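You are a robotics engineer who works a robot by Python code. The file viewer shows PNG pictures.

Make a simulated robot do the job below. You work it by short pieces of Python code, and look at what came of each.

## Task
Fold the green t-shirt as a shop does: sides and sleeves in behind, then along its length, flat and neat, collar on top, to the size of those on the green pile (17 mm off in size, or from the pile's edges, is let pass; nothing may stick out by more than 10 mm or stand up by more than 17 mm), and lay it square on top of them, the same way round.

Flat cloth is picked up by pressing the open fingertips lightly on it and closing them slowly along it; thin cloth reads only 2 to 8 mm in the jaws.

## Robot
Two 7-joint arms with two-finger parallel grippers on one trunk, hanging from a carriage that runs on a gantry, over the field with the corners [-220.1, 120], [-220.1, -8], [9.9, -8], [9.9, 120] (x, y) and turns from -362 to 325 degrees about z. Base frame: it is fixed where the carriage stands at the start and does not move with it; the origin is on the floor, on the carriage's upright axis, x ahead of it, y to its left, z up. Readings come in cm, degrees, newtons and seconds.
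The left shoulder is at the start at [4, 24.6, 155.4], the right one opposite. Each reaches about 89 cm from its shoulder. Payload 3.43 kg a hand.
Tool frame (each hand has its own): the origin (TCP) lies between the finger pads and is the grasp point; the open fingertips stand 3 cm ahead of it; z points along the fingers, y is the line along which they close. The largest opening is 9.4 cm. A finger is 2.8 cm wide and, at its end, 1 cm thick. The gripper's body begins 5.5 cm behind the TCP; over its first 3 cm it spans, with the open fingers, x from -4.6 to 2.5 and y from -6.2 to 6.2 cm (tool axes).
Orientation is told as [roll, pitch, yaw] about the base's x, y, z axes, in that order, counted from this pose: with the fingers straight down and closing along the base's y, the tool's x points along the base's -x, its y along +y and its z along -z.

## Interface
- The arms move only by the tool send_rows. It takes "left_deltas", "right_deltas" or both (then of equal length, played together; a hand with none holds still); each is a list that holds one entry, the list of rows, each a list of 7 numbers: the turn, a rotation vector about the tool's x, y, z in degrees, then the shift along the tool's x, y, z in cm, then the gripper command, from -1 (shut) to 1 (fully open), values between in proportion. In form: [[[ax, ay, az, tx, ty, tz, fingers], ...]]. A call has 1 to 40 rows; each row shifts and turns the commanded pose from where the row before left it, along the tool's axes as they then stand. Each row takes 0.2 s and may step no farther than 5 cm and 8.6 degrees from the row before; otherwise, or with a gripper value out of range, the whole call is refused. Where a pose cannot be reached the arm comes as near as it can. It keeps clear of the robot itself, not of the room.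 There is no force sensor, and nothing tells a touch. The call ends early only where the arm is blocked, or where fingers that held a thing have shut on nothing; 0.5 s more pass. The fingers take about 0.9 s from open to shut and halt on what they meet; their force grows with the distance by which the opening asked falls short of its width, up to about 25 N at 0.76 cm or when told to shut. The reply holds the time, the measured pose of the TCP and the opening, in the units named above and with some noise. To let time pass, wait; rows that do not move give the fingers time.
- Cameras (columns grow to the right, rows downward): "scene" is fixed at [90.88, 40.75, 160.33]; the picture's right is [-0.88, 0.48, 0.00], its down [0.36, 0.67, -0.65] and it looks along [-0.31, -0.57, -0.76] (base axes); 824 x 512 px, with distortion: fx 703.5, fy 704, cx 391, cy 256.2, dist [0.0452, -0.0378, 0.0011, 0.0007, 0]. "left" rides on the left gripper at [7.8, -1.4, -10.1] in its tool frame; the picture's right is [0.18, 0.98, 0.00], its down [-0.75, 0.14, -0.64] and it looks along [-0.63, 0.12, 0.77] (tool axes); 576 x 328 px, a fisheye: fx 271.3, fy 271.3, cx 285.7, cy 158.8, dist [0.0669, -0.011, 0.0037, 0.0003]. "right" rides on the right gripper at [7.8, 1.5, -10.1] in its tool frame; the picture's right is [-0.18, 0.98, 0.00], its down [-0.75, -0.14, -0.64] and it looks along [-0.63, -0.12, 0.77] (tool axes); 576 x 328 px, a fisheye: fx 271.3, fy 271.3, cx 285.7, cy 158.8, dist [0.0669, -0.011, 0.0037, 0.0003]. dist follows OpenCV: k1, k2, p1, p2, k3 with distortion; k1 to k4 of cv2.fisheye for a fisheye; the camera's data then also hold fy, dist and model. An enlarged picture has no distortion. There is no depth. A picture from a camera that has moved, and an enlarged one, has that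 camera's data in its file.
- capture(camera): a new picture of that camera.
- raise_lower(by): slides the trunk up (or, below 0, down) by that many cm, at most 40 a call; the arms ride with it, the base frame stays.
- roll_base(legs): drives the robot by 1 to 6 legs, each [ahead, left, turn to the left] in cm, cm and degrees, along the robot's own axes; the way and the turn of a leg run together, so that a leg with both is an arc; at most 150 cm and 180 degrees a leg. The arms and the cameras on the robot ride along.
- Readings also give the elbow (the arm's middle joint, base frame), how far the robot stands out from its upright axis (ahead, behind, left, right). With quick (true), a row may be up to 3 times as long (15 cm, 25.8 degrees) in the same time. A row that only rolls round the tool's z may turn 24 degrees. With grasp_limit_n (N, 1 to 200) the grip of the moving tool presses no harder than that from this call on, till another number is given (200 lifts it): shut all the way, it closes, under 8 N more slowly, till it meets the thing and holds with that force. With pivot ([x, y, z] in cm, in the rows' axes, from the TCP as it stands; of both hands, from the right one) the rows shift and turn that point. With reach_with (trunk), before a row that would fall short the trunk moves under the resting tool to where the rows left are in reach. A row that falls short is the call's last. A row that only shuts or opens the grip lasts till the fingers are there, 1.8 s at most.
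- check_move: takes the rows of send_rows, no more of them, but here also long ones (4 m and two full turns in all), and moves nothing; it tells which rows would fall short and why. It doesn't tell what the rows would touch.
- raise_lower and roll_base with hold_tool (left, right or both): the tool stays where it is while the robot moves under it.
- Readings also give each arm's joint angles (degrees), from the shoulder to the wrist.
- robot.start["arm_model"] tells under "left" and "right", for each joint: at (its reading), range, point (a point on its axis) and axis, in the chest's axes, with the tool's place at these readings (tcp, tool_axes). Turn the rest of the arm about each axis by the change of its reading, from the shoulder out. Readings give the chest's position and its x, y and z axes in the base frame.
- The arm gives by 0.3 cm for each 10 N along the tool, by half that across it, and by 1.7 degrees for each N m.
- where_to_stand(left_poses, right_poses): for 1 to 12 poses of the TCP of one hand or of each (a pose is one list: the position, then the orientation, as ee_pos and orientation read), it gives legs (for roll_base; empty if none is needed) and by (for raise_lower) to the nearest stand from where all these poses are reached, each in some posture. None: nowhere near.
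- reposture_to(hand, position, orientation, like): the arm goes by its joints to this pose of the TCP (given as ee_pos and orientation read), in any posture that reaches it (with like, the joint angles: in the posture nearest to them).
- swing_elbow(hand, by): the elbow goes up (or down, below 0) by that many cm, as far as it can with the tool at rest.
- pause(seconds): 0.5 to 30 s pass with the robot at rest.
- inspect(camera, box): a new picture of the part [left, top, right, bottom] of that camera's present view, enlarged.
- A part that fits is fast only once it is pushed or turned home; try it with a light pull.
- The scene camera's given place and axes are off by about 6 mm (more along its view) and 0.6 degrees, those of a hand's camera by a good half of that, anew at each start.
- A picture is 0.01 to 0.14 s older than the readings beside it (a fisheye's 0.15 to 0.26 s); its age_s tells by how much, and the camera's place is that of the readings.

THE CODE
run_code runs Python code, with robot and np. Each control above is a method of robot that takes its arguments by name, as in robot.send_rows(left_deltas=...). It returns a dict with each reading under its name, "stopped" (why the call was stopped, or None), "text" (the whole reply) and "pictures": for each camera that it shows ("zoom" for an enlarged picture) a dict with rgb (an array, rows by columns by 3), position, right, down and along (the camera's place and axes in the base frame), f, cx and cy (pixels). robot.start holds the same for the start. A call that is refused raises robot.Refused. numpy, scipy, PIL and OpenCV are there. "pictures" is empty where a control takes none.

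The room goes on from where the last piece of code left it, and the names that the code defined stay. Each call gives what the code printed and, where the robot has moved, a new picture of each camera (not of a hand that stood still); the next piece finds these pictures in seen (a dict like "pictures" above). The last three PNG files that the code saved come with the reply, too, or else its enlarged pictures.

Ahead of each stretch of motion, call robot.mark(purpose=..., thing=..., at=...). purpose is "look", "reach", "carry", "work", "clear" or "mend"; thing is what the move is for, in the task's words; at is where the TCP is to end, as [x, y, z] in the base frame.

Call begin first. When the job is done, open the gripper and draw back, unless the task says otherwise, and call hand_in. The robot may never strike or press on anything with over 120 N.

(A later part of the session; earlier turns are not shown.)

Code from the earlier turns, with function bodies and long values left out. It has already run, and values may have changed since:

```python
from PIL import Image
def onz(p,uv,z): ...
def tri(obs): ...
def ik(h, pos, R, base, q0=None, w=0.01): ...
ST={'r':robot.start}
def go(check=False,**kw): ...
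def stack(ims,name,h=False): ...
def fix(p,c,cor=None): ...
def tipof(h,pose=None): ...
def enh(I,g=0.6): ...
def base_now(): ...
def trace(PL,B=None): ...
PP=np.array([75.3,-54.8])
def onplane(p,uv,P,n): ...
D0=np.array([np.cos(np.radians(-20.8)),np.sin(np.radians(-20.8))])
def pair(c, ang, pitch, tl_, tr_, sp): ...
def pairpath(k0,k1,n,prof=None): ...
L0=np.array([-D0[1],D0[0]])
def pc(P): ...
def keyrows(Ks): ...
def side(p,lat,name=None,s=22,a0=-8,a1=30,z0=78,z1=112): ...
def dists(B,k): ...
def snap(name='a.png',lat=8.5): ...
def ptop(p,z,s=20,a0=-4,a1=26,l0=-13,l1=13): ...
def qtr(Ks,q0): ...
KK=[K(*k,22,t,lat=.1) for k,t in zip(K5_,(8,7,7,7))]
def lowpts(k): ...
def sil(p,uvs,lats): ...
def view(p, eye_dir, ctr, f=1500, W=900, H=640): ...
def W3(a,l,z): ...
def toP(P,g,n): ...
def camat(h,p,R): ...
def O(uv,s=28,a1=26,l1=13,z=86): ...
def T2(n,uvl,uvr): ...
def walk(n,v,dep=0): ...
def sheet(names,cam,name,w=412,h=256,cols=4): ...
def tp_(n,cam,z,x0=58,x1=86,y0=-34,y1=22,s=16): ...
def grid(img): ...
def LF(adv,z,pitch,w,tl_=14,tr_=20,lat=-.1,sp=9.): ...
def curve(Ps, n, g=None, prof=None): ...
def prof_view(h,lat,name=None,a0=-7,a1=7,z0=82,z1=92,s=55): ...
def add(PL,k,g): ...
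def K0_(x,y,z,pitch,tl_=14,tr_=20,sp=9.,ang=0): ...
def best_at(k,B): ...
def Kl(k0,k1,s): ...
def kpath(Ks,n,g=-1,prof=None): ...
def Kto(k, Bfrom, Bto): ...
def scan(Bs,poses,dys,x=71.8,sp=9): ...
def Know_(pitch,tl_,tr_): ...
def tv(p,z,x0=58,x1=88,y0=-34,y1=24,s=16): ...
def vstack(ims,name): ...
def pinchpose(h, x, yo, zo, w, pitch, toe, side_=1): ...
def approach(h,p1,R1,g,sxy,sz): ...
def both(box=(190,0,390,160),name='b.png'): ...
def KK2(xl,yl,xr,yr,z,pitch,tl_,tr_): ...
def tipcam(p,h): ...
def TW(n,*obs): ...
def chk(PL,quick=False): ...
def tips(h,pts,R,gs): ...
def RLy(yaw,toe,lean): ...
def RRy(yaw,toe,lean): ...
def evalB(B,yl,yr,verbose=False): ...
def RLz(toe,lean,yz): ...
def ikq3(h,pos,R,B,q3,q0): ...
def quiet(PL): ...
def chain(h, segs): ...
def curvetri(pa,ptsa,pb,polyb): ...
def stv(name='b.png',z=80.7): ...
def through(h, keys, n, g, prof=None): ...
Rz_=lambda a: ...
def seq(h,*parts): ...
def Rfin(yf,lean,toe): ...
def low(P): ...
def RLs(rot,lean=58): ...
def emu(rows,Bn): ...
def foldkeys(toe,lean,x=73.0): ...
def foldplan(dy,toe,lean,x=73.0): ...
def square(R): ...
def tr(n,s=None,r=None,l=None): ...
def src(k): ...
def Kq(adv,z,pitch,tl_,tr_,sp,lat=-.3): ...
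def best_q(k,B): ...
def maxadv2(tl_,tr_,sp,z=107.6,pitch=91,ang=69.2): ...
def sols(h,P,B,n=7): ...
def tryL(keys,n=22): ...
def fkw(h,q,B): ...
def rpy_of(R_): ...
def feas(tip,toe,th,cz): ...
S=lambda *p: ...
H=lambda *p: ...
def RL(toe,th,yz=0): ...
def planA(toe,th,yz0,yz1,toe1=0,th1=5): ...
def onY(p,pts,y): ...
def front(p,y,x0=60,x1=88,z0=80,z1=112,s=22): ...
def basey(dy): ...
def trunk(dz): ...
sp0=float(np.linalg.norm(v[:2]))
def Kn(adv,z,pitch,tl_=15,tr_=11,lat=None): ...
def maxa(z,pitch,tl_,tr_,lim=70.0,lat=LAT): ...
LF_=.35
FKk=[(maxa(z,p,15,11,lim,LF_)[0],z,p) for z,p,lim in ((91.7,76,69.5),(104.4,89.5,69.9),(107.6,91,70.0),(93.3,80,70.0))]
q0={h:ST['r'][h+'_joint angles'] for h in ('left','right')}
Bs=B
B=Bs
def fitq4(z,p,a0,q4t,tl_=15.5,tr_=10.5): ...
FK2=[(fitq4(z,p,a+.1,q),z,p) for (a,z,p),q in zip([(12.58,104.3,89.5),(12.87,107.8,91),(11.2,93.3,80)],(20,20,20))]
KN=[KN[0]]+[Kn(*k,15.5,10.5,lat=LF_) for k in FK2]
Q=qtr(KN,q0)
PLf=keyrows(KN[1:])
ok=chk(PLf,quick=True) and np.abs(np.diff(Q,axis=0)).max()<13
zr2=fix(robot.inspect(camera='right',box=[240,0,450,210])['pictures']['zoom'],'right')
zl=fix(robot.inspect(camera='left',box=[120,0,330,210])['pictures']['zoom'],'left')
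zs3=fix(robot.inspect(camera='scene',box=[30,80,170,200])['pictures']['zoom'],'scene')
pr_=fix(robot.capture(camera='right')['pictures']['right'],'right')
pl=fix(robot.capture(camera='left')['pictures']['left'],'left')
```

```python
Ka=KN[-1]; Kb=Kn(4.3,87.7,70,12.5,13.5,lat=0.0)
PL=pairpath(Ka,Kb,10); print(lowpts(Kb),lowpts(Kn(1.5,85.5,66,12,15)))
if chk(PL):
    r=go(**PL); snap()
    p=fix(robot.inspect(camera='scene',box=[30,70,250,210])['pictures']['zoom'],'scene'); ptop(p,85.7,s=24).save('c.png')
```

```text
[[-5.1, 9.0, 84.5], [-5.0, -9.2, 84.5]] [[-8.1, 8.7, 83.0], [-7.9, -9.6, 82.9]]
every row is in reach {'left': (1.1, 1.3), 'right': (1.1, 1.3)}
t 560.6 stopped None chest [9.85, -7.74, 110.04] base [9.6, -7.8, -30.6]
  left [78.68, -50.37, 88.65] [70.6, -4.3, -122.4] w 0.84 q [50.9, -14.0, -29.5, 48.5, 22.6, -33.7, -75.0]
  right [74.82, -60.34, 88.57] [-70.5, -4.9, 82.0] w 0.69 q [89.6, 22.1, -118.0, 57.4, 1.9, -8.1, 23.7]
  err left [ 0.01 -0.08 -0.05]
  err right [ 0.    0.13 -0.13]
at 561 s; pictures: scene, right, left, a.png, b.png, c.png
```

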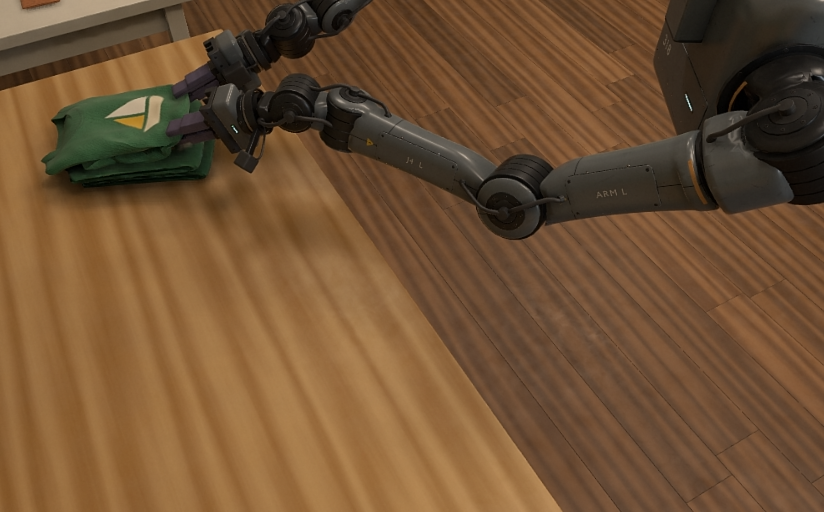

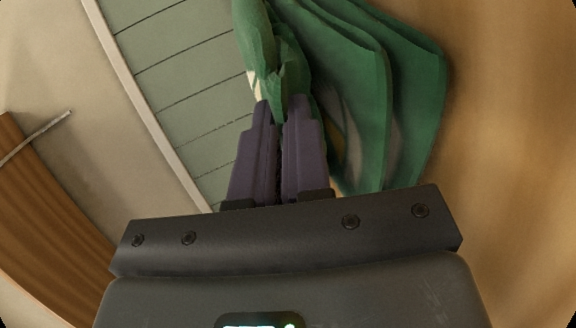

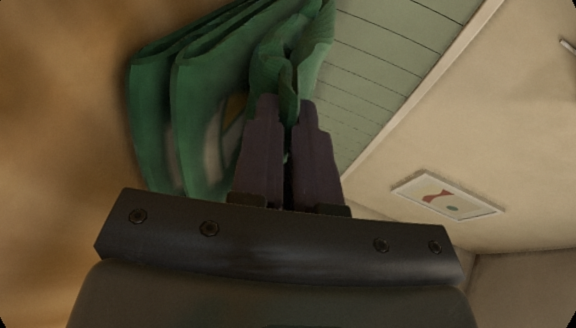

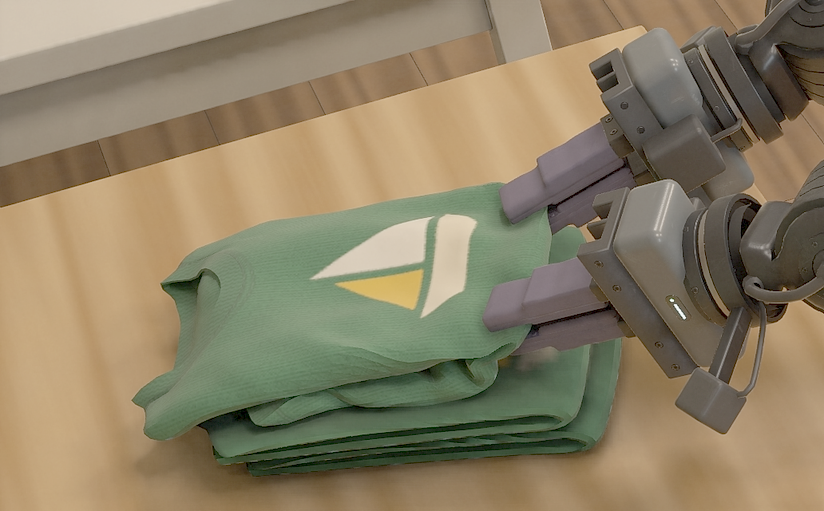

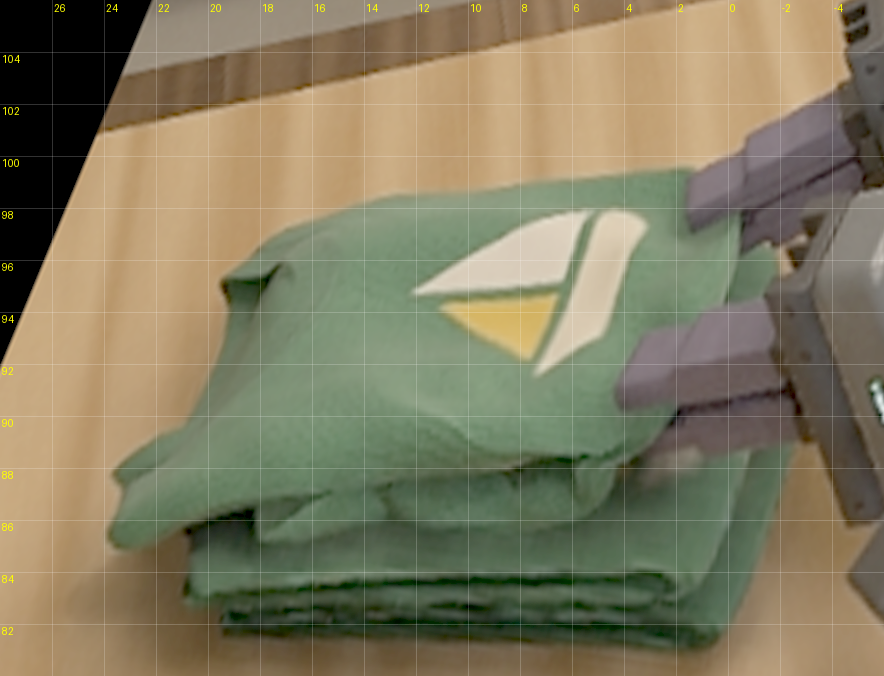

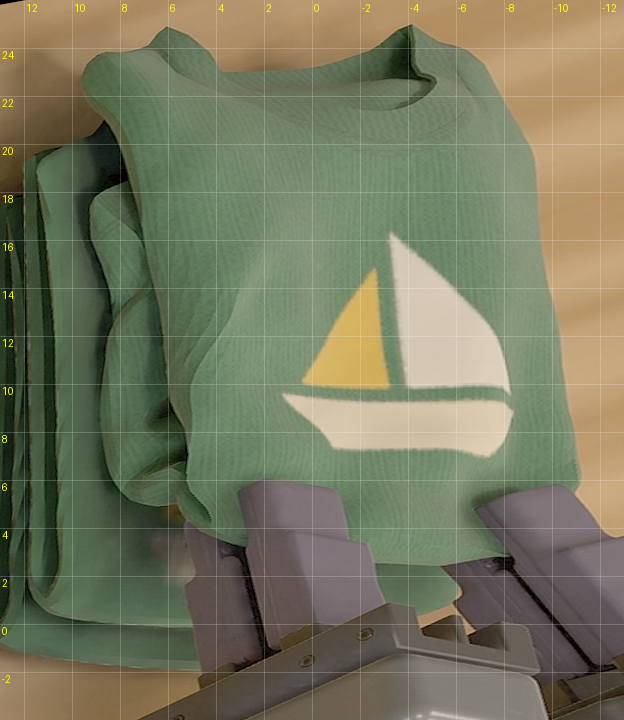

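```python
Kc_=Kn(1.55,85.8,66,11.5,14.5,lat=-0.3)
PL=pairpath(Kb,Kc_,7)
if chk(PL):
    r=go(**PL); snap()
    p=fix(robot.inspect(camera='scene',box=[30,70,250,210])['pictures']['zoom'],'scene'); ptop(p,85.7,s=24).save('c.png')
```

```text
every row is in reach {'left': (0.7, 0.8), 'right': (0.6, 0.8)}
t 562.5 stopped None chest [9.88, -7.76, 110.04] base [9.6, -7.8, -30.6]
  left [76.08, -49.68, 86.96] [66.5, -4.9, -121.1] w 0.84 q [46.9, -14.1, -31.1, 54.4, 25.9, -39.9, -76.7]
  right [72.26, -59.69, 86.89] [-66.9, -5.9, 82.4] w 0.69 q [90.5, 26.1, -118.1, 64.5, -0.7, -9.1, 23.8]
  err left [ 0.04 -0.02 -0.04]
  err right [ 0.06  0.16 -0.09]
at 563 s; pictures: scene, right, left, a.png, b.png, c.png
```

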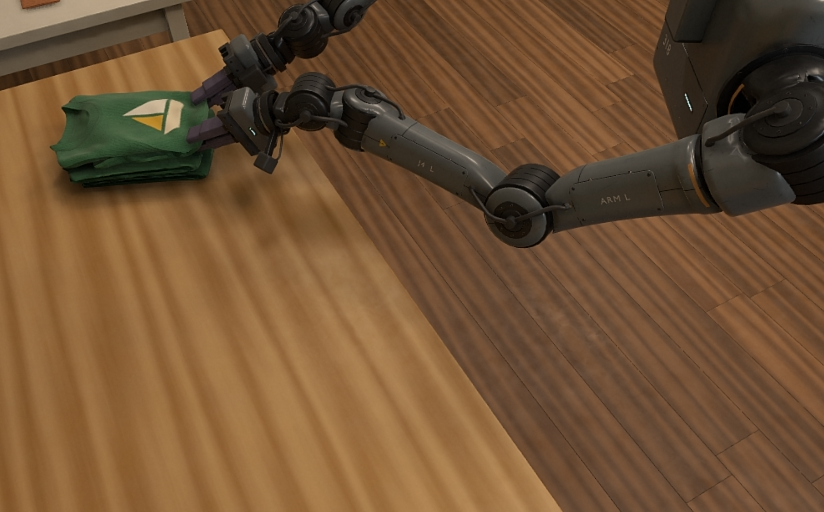

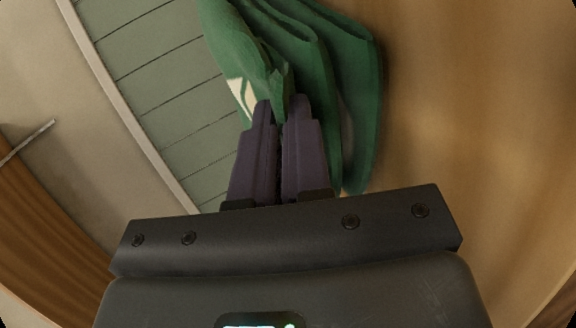

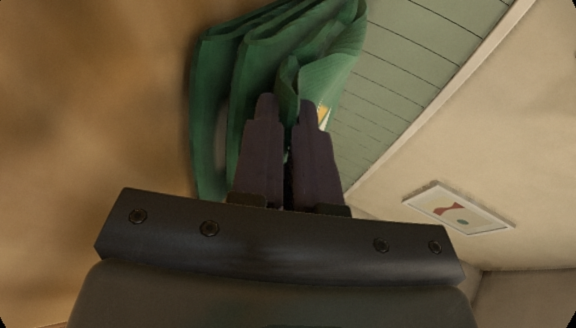

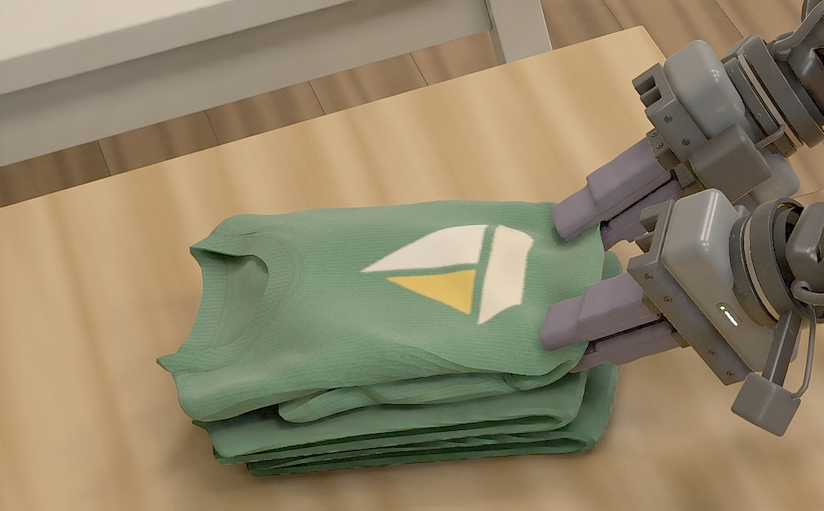

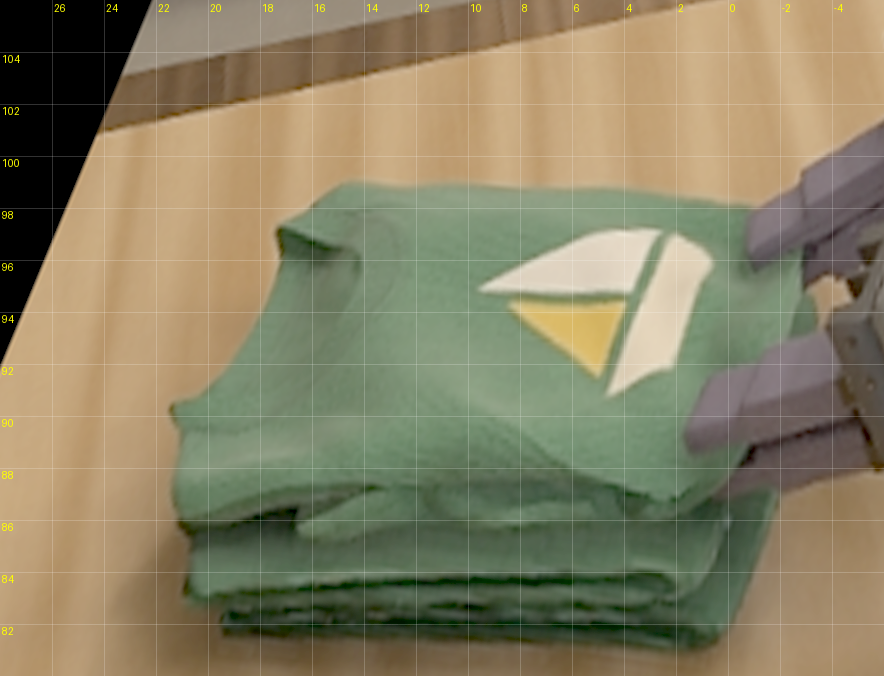

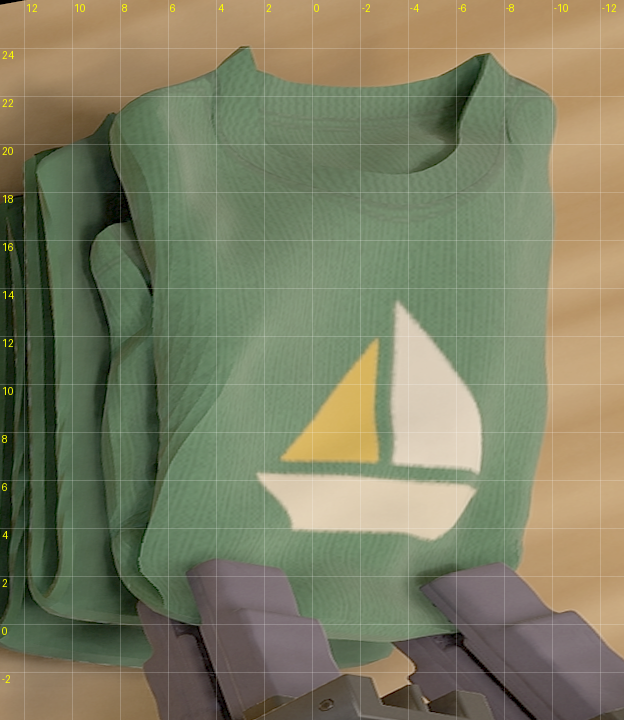

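```python
zr2=fix(robot.inspect(camera='right',box=[180,0,360,130])['pictures']['zoom'],'right'); zl=fix(robot.inspect(camera='left',box=[215,0,395,130])['pictures']['zoom'],'left')
zs3=fix(robot.inspect(camera='scene',box=[45,80,220,190])['pictures']['zoom'],'scene'); enh(Image.fromarray(zs3['rgb']),0.42).resize((1648,1022),Image.BICUBIC).save('c.png')
vr=view(zr2,None,W3(7,-6,86),f=1150); vl=view(zl,None,W3(7,6,86),f=1150)
enh(Image.fromarray(vr['rgb']),.42).save('a.png'); enh(Image.fromarray(vl['rgb']),.42).save('b.png'); print(pc(vr['position']),pc(vl['position']))
```

```text
[[ -9.3 -16.   88.9]] [[-9.4 14.7 89.3]]
at 563 s; pictures: c.png, a.png, b.png
```

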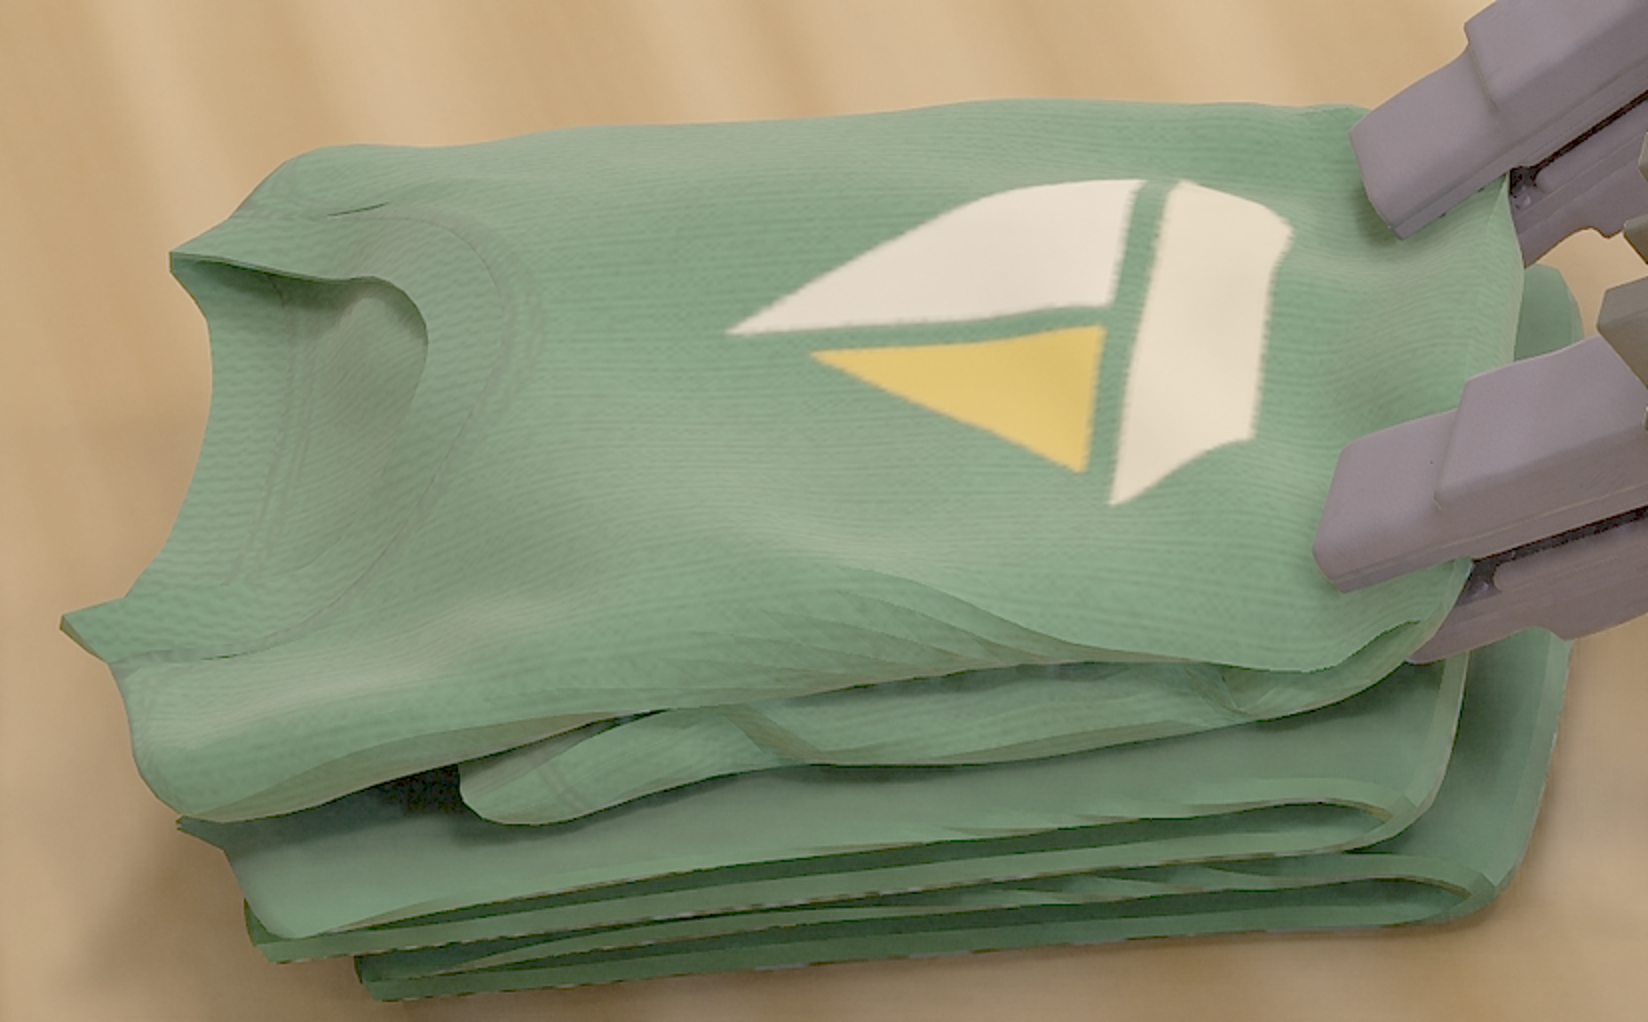

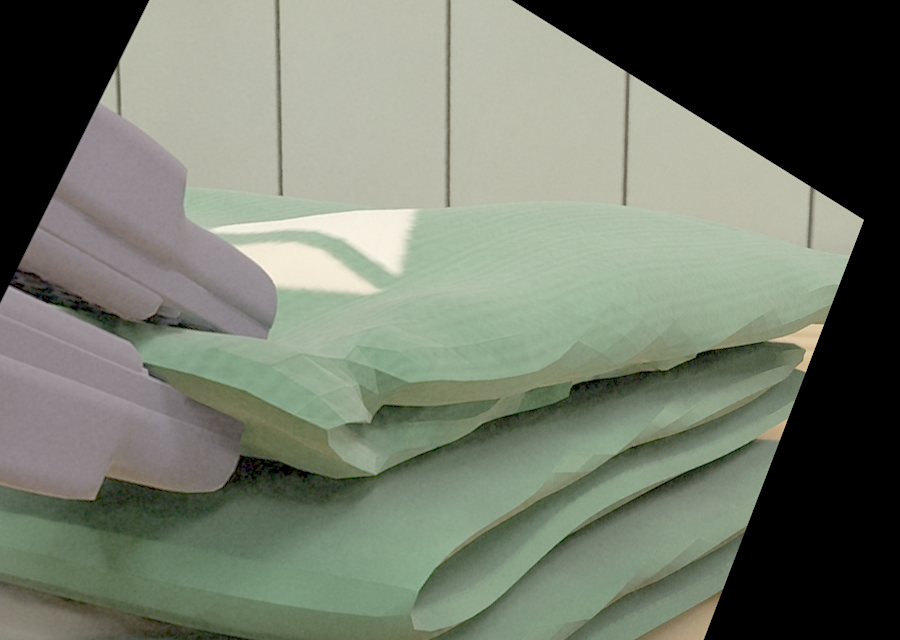

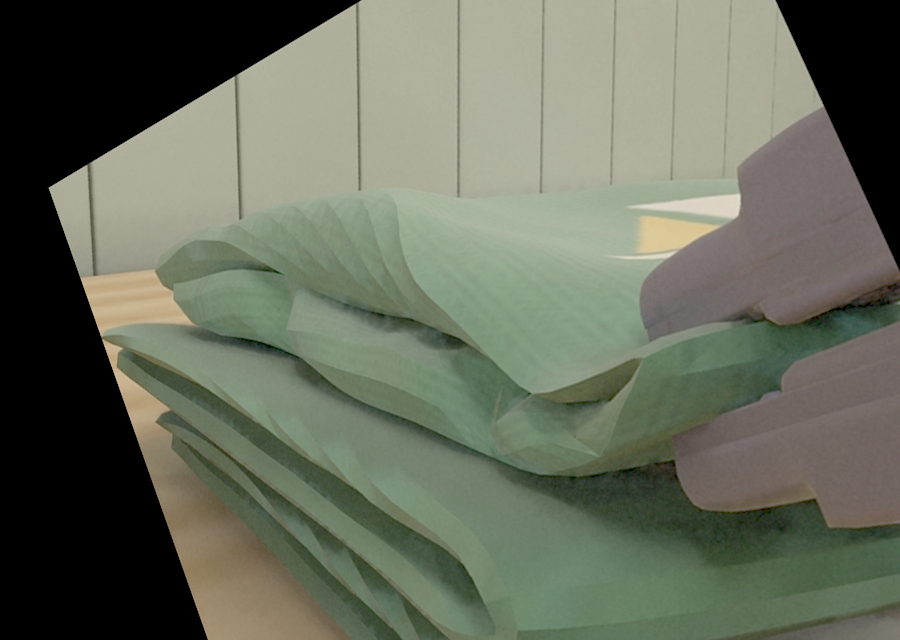

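```python
def TT(n,*obs):
    X_,e=tri(obs); print(n,pc(X_)[0],e); return X_
TT('white tip',(zs3,H(728,332)),(vl,(627,207)))
TT('yellow tip',(zs3,H(810,353)),(vl,(638,217)))
TT('yellow BL',(zs3,H(1085,470)),(vl,(640,252)))
TT('hull L',(zs3,H(1112,505)),(vl,(608,257)))
TT('white BR',(zs3,H(1143,182)),(vr,(402,275)))
TT('hull R',(zs3,H(1180,182)),(vr,(383,292)))
TT('hem L corner',(zs3,H(465,790)),(vl,(175,295)))
TT('hem L kink',(zs3,H(810,762)),(vl,(288,330)))
TT('shoulder L',(zs3,H(200,820)),(vl,(157,272)))
TT('ridge L',(zs3,H(870,570)),(vl,(395,200)))
TT('corner L',(zs3,H(1310,672)),(vl,(532,392)))
def sil(p,uvs,lats):
    for la in lats: print('  lat',la,[tuple(pc(onplane(p,uv,np.r_[PP+la*L0,0],np.r_[L0,0]))[0][[0,2]].tolist()) for uv in uvs])
print('vl'); sil(vl,[(200,230),(280,205),(380,188),(480,198),(600,186),(700,179)],[6,3,0,-3])
print('vr'); sil(vr,[(200,188),(350,209),(450,207),(560,201),(680,215),(820,252)],[-7,-5,-3,0,4])
```

```text
white tip [12.8 -1.8 87.1] [0.07, 0.07]
yellow tip [11.4 -1.  87. ] [0.04, 0.04]
yellow BL [ 6.3  2.8 87. ] [0.08, 0.08]
hull L [ 5.8  3.8 87. ] [0.08, 0.08]
white BR [ 6.  -5.6 86.7] [0.12, 0.12]
hull R [ 5.4 -5.7 86.6] [0.09, 0.09]
hem L corner [16.7  7.9 85.3] [0.11, 0.11]
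hem L kink [11.1  7.4 85.1] [0.18, 0.18]
shoulder L [21.3  7.4 85.1] [0.13, 0.13]
ridge L [ 9.5  5.8 87.7] [0.08, 0.08]
corner L [ 2.6  7.3 85.8] [0.1, 0.1]
vl
  lat 6 [(21.6, 86.2), (15.1, 87.3), (9.7, 88.0), (6.0, 88.1), (2.9, 88.4), (0.9, 88.6)]
  lat 3 [(32.3, 85.1), (23.5, 86.6), (16.3, 87.5), (11.3, 87.6), (7.1, 88.1), (4.5, 88.3)]
  lat 0 [(43.0, 84.0), (32.0, 86.0), (22.9, 87.1), (16.6, 87.2), (11.3, 87.8), (8.0, 88.1)]
  lat -3 [(53.7, 83.0), (40.4, 85.3), (29.5, 86.6), (22.0, 86.7), (15.6, 87.5), (11.6, 87.8)]
vr
  lat -7 [(0.1, 88.4), (2.9, 88.1), (5.4, 88.0), (9.1, 87.9), (15.1, 87.4), (27.7, 85.6)]
  lat -5 [(2.2, 88.3), (5.6, 87.9), (8.6, 87.8), (13.2, 87.7), (20.5, 87.0), (35.9, 84.8)]
  lat -3 [(4.3, 88.2), (8.3, 87.7), (11.9, 87.6), (17.2, 87.5), (25.9, 86.7), (44.1, 84.1)]
  lat 0 [(7.4, 88.1), (12.3, 87.4), (16.8, 87.3), (23.3, 87.2), (34.0, 86.2), (56.4, 83.0)]
  lat 4 [(11.6, 87.9), (17.7, 87.1), (23.3, 86.9), (31.5, 86.7), (44.8, 85.5), (72.8, 81.5)]
at 563 s; pictures: none, as the robot has not moved
```

```python
def pz(p,uvs,z): return [pc(v)[0][:2].tolist() for v in onz(p,uvs,z)]
print('pile neck L',[pz(zs3,[H(178,822)],z) for z in (83.7,84.0,84.3)])
print('pile shoulder L',[pz(zs3,[H(285,937)],z) for z in (83.5,84.0)],'pile fold',[pz(zs3,[H(1465,700)],z) for z in (83.2,83.6)])
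for z in (85.8,86.3,86.8,87.3): print(z,'neck',pz(zs3,[H(62,622),H(170,260),H(210,400)],z),'nose',pz(zs3,[H(1520,265),H(1514,350),H(1470,565)],z),'shR',pz(zs3,[H(290,160),H(340,146)],z))
sil(vr,[(150,365),(143,340)],[-8,-7,-6.5])
TT('nose L corner',(zs3,H(1425,622)),(vl,(640,358)))
zr3=fix(robot.inspect(camera='right',box=[250,50,330,170])['pictures']['zoom'],'right'); zl3=fix(robot.inspect(camera='left',box=[250,50,330,170])['pictures']['zoom'],'left')
enh(Image.fromarray(np.hstack([zr3['rgb'],zl3['rgb']])),.42).save('a.png')
```

```text
pile neck L [[[22.3, 6.0]], [[22.1, 6.4]], [[22.0, 6.7]]]
pile shoulder L [[[20.1, 9.0]], [[19.9, 9.5]]] pile fold [[[0.5, 5.5]], [[0.4, 5.9]]]
85.8 neck [[24.0, 3.0], [23.7, -7.0], [22.3, -2.8]] nose [[-0.7, -3.3], [-0.7, -0.8], [-0.1, 5.0]] shR [[21.9, -9.7], [21.1, -10.0]]
86.3 neck [[23.7, 3.6], [23.4, -6.3], [22.1, -2.1]] nose [[-0.8, -2.6], [-0.8, -0.2], [-0.2, 5.6]] shR [[21.6, -9.0], [20.8, -9.3]]
86.8 neck [[23.4, 4.2], [23.1, -5.6], [21.8, -1.5]] nose [[-1.0, -1.9], [-0.9, 0.5], [-0.3, 6.2]] shR [[21.4, -8.3], [20.5, -8.6]]
87.3 neck [[23.1, 4.8], [22.8, -4.9], [21.5, -0.8]] nose [[-1.1, -1.3], [-1.0, 1.1], [-0.4, 6.8]] shR [[21.1, -7.6], [20.3, -7.9]]
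  lat -8 [(-1.7, 86.9), (-1.7, 87.1)]
  lat -7 [(-0.7, 86.6), (-0.8, 86.9)]
  lat -6.5 [(-0.2, 86.5), (-0.3, 86.8)]
nose L corner [ 0.4  7.3 86.7] [0.1, 0.1]
at 563 s; pictures: a.png
```

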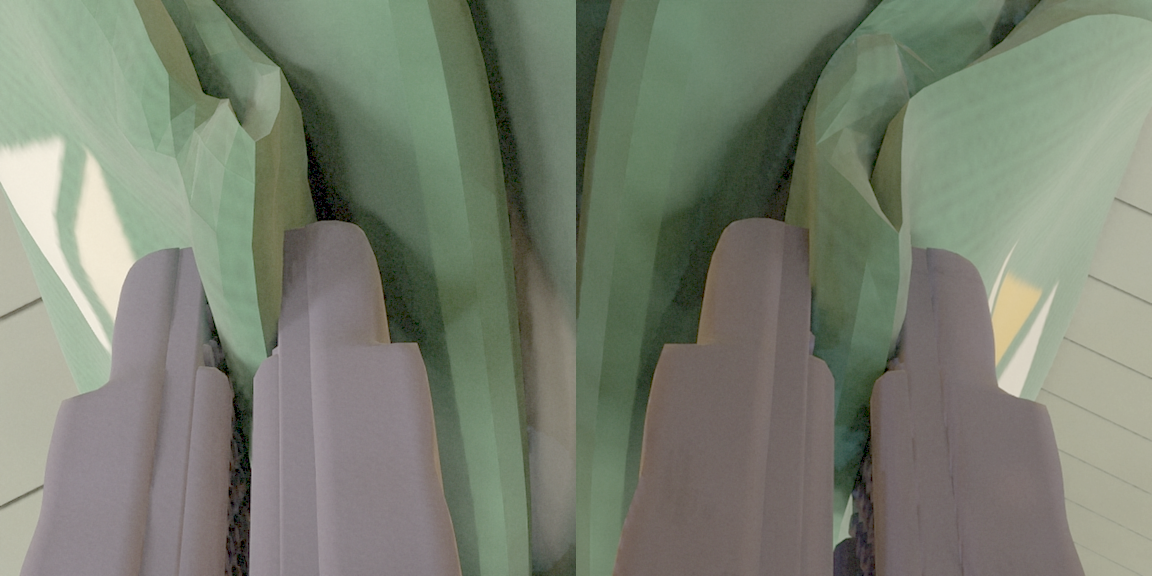

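```python
PILE2={'zs':zs3,'vl':vl,'vr':vr}
robot.mark(purpose='mend',thing='green t-shirt (too long: back to the table to shift its fold)',at=[79.0,-20.0,84.9])
r=trunk(33.5)
tL,tR=tipof('left'),tipof('right'); c0=(tL+tR)/2
k0=Kn(*pc(c0)[0][[0,2]],66,11.5,14.5,lat=pc(c0)[0][1]); km=[[*(PP-7*D0+8*L0),113],50,33,12,15,sp0]; k1=[[73.7,-19.6,106.0],1.5,-12,11.5,15,sp0]
PL=kpath([k0,km,k1],30)
if not r['stopped'] and chk(PL):
    r=go(**PL)
    zs3=fix(robot.inspect(camera='scene',box=[180,110,450,370])['pictures']['zoom'],'scene'); enh(Image.fromarray(zs3['rgb']),0.45).resize((1236,767),Image.BICUBIC).save('b.png')
    za,zb=both((200,0,370,170),'a.png')
```

```text
trunk None (9.85, -7.74, -30.6, 143.53) [ 78.3 -51.2 119.2] [ 75.  -59.9 119.1]
every row is in reach {'left': (1.4, 4.6), 'right': (2.0, 4.6)}
t 574.0 stopped None chest [9.86, -7.75, 143.44] base [9.59, -7.8, -30.6]
  left [79.05, -20.07, 108.97] [-12.1, -11.0, -176.0] w 0.81 q [64.7, 1.5, 4.0, 22.7, -30.3, -105.0, -118.7]
  right [68.22, -20.35, 109.04] [12.7, -14.9, -1.8] w 0.66 q [78.1, -20.3, -85.2, 30.6, -66.4, -6.0, 106.1]
  err left [-0.03  0.    0.09]
  err right [ 0.05 -0.    0.21]
at 575 s; pictures: scene, right, left, b.png, a.png
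```

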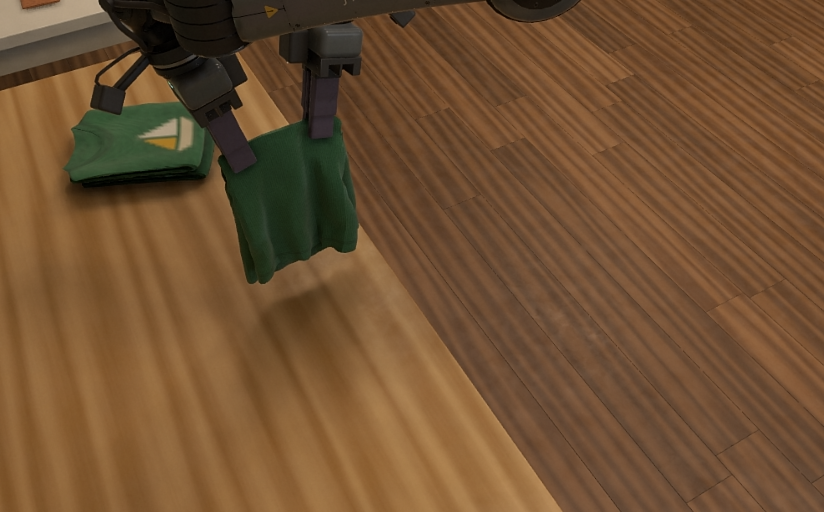

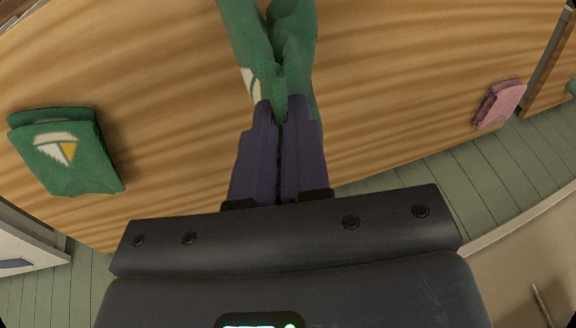

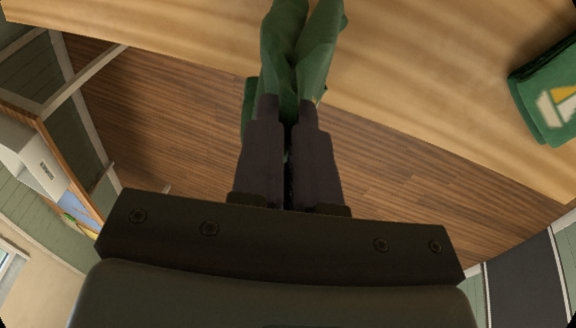

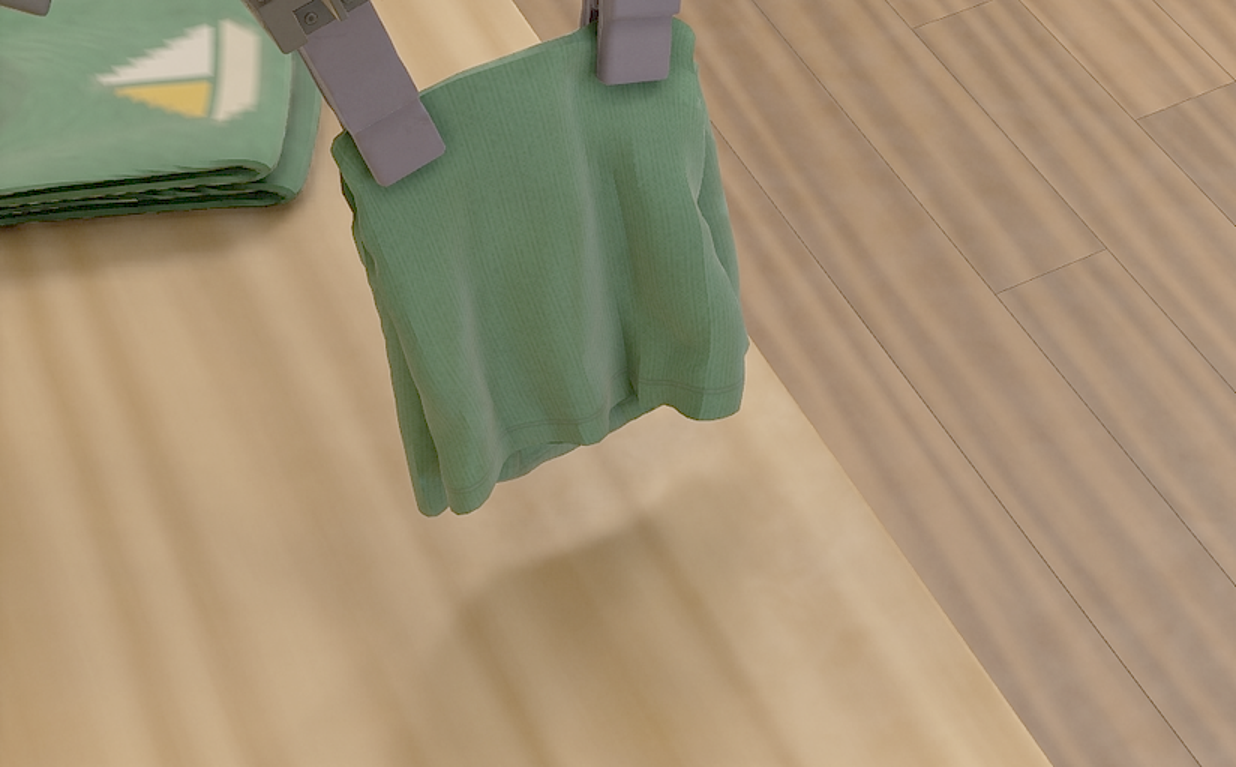

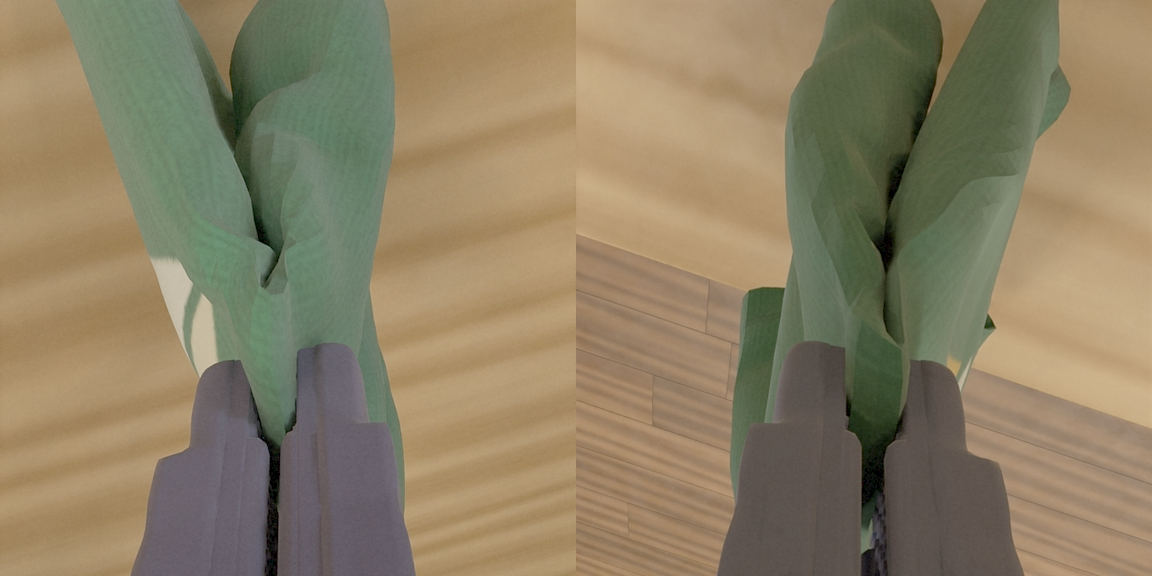

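```python
r=basey(21)
if not r['stopped']: r=trunk(-9.0)
if not r['stopped']: r=basey(-4.5)
zs3=fix(robot.inspect(camera='scene',box=[250,230,500,480])['pictures']['zoom'],'scene'); enh(Image.fromarray(zs3['rgb']),0.45).resize((1236,767),Image.BICUBIC).save('b.png')
za,zb=both((170,0,410,200),'a.png')
```

```text
base None (9.9, 13.4, -30.2, 143.44) [ 78.5   1.9 106. ] [ 69.1   1.6 106.2]
trunk None (9.93, 13.43, -30.2, 134.45) [78.6  1.9 97.1] [69.1  1.6 97.2]
base None (9.86, 8.9, -31.0, 134.44) [78.4 -3.  97.1] [69.  -3.3 97.2]
at 582 s; pictures: scene, right, left, b.png, a.png
```

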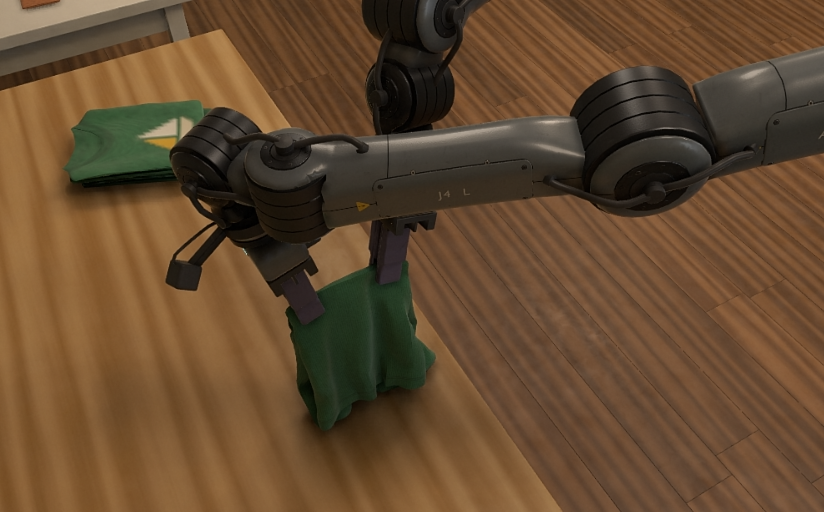

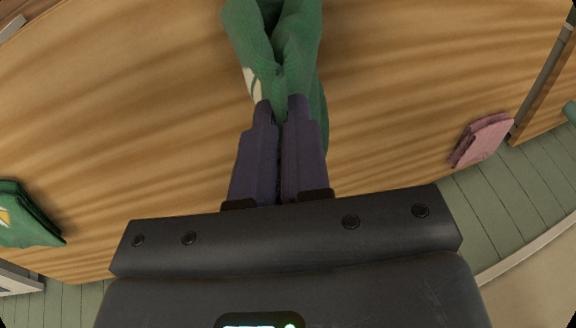

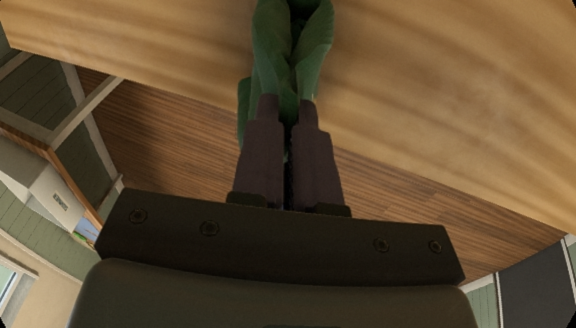

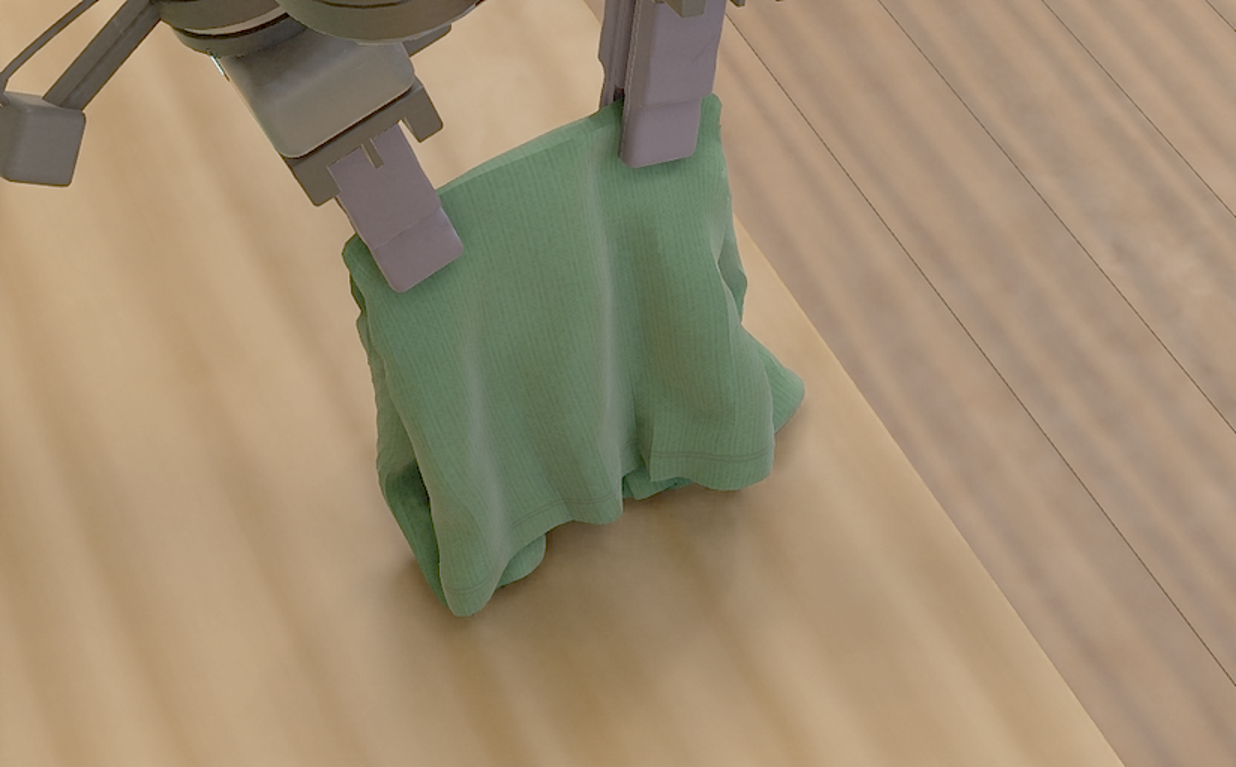

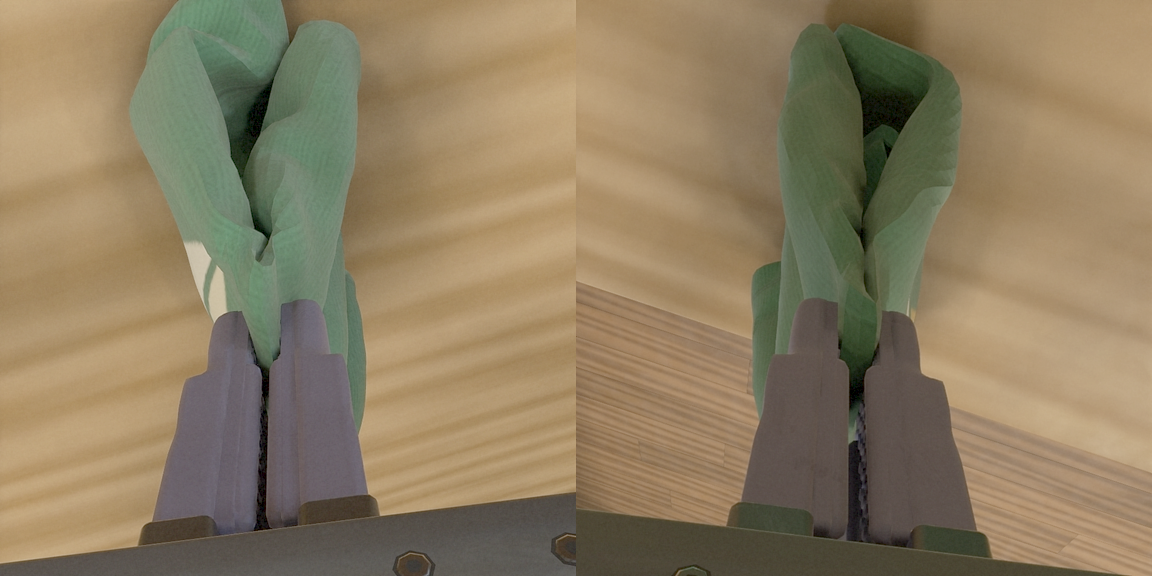

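```python
zs3=fix(robot.inspect(camera='scene',box=[295,330,445,440])['pictures']['zoom'],'scene'); enh(Image.fromarray(zs3['rgb']),0.38).resize((1236,767),Image.BICUBIC).save('b.png')
za,zb=both((200,0,370,100),'a.png')
print(onz(zs3,[S(1030,280)],81))
```

```text
[[65.26863833  1.68365996 81.        ]]
at 582 s; pictures: b.png, a.png
```

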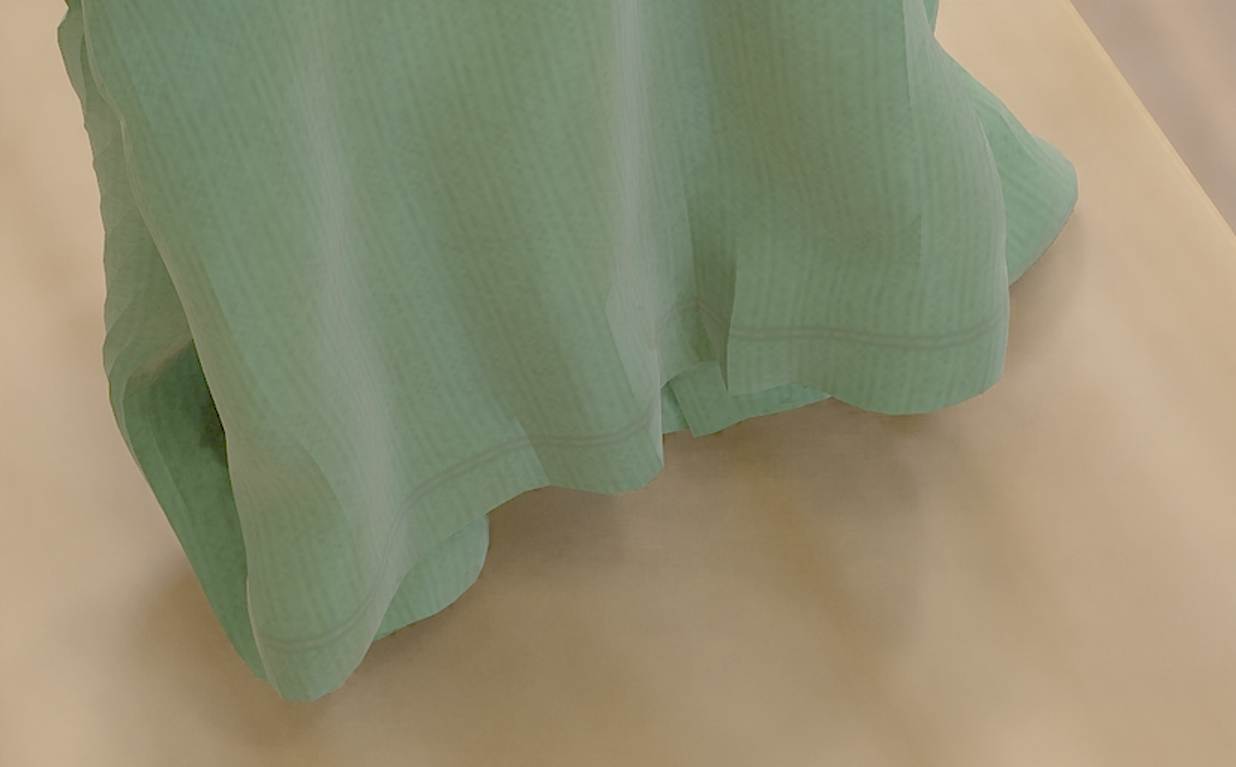

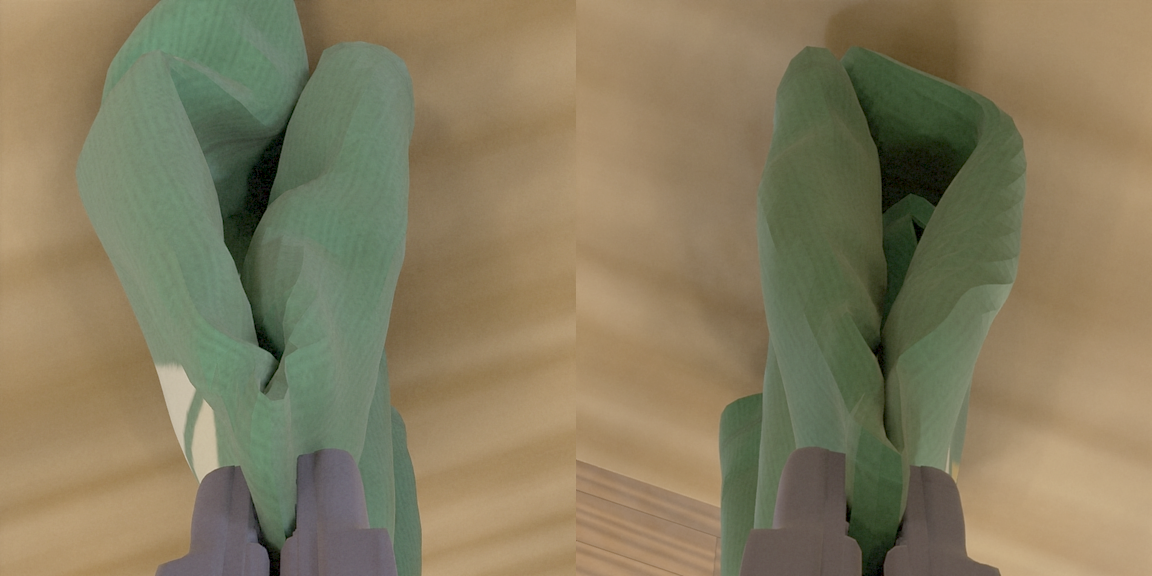

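```python
tL,tR=tipof('left'),tipof('right'); c0=(tL+tR)/2; v=tL-tR; a0=float(np.degrees(np.arctan2(v[1],v[0]))); print(c0,a0,np.linalg.norm(v[:2]))
def KT(y,z,pitch,tl_=11.5,tr_=15,x=73.7,ang=None): return [[x,y,z],a0 if ang is None else ang,pitch,tl_,tr_,sp0]
k0=KT(c0[1],c0[2],-12); k1=KT(-19.5,105.5,24)
PL1=kpath([k0,KT(-4,104.5,10),k1],16); chk(PL1); _=trace(PL1)
B=base_now()
for cz in (124,121):
    Bn=(B[0],B[1],B[2],cz); print(cz,[dists(Bn,KT(*k)) for k in ((-19.5,105.5,24),(-17,101,26),(-12,95,28),(-7.5,90,26),(-3.2,85,20),(-1.2,82.2,14),(-1.5,80.9,8))])
```

```text
[73.69437787 -3.15777937 97.11683108] 1.308411913693012 9.473402892799477
right hand would fall short: row 6 (row 6: joint 2 at its end (1 is at the shoulder); short by 1.0 cm and 3.0 degrees; another posture of the arm reaches the last pose; with reach_with the robot looks for a place from which the rows are in reach) {'left': (1.9, 3.0), 'right': (1.9, 3.0)}
[(4.1, 0), (3.7, 0), (3.6, 0.12), (4.3, 0.29), (4.5, 0.41), (4.0, 0.5), (4.7, 0.55), (4.1, 0.55), (4.5, 0.52), (4.1, 0.47), (4.3, 0.38), (4.7, 0.26), (5.0, 0.1), (4.5, 0), (4.1, 0), (4.1, 0)]
{'left': array([  72.,   -4.,   25.,   19.,  -31.,  -88., -124.]), 'right': array([  91.,  -20., -101.,   34.,  -79.,  -17.,  108.])}
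124 [[68.5, 62.5], [66.9, 62.9], [64.7, 64.4], [64.0, 66.1], [64.2, 67.8], [65.0, 68.4], [66.3, 68.1]]
121 [[68.6, 62.6], [66.8, 62.7], [64.3, 64.0], [63.3, 65.5], [63.4, 67.0], [64.1, 67.5], [65.3, 67.2]]
at 582 s; pictures: scene
```

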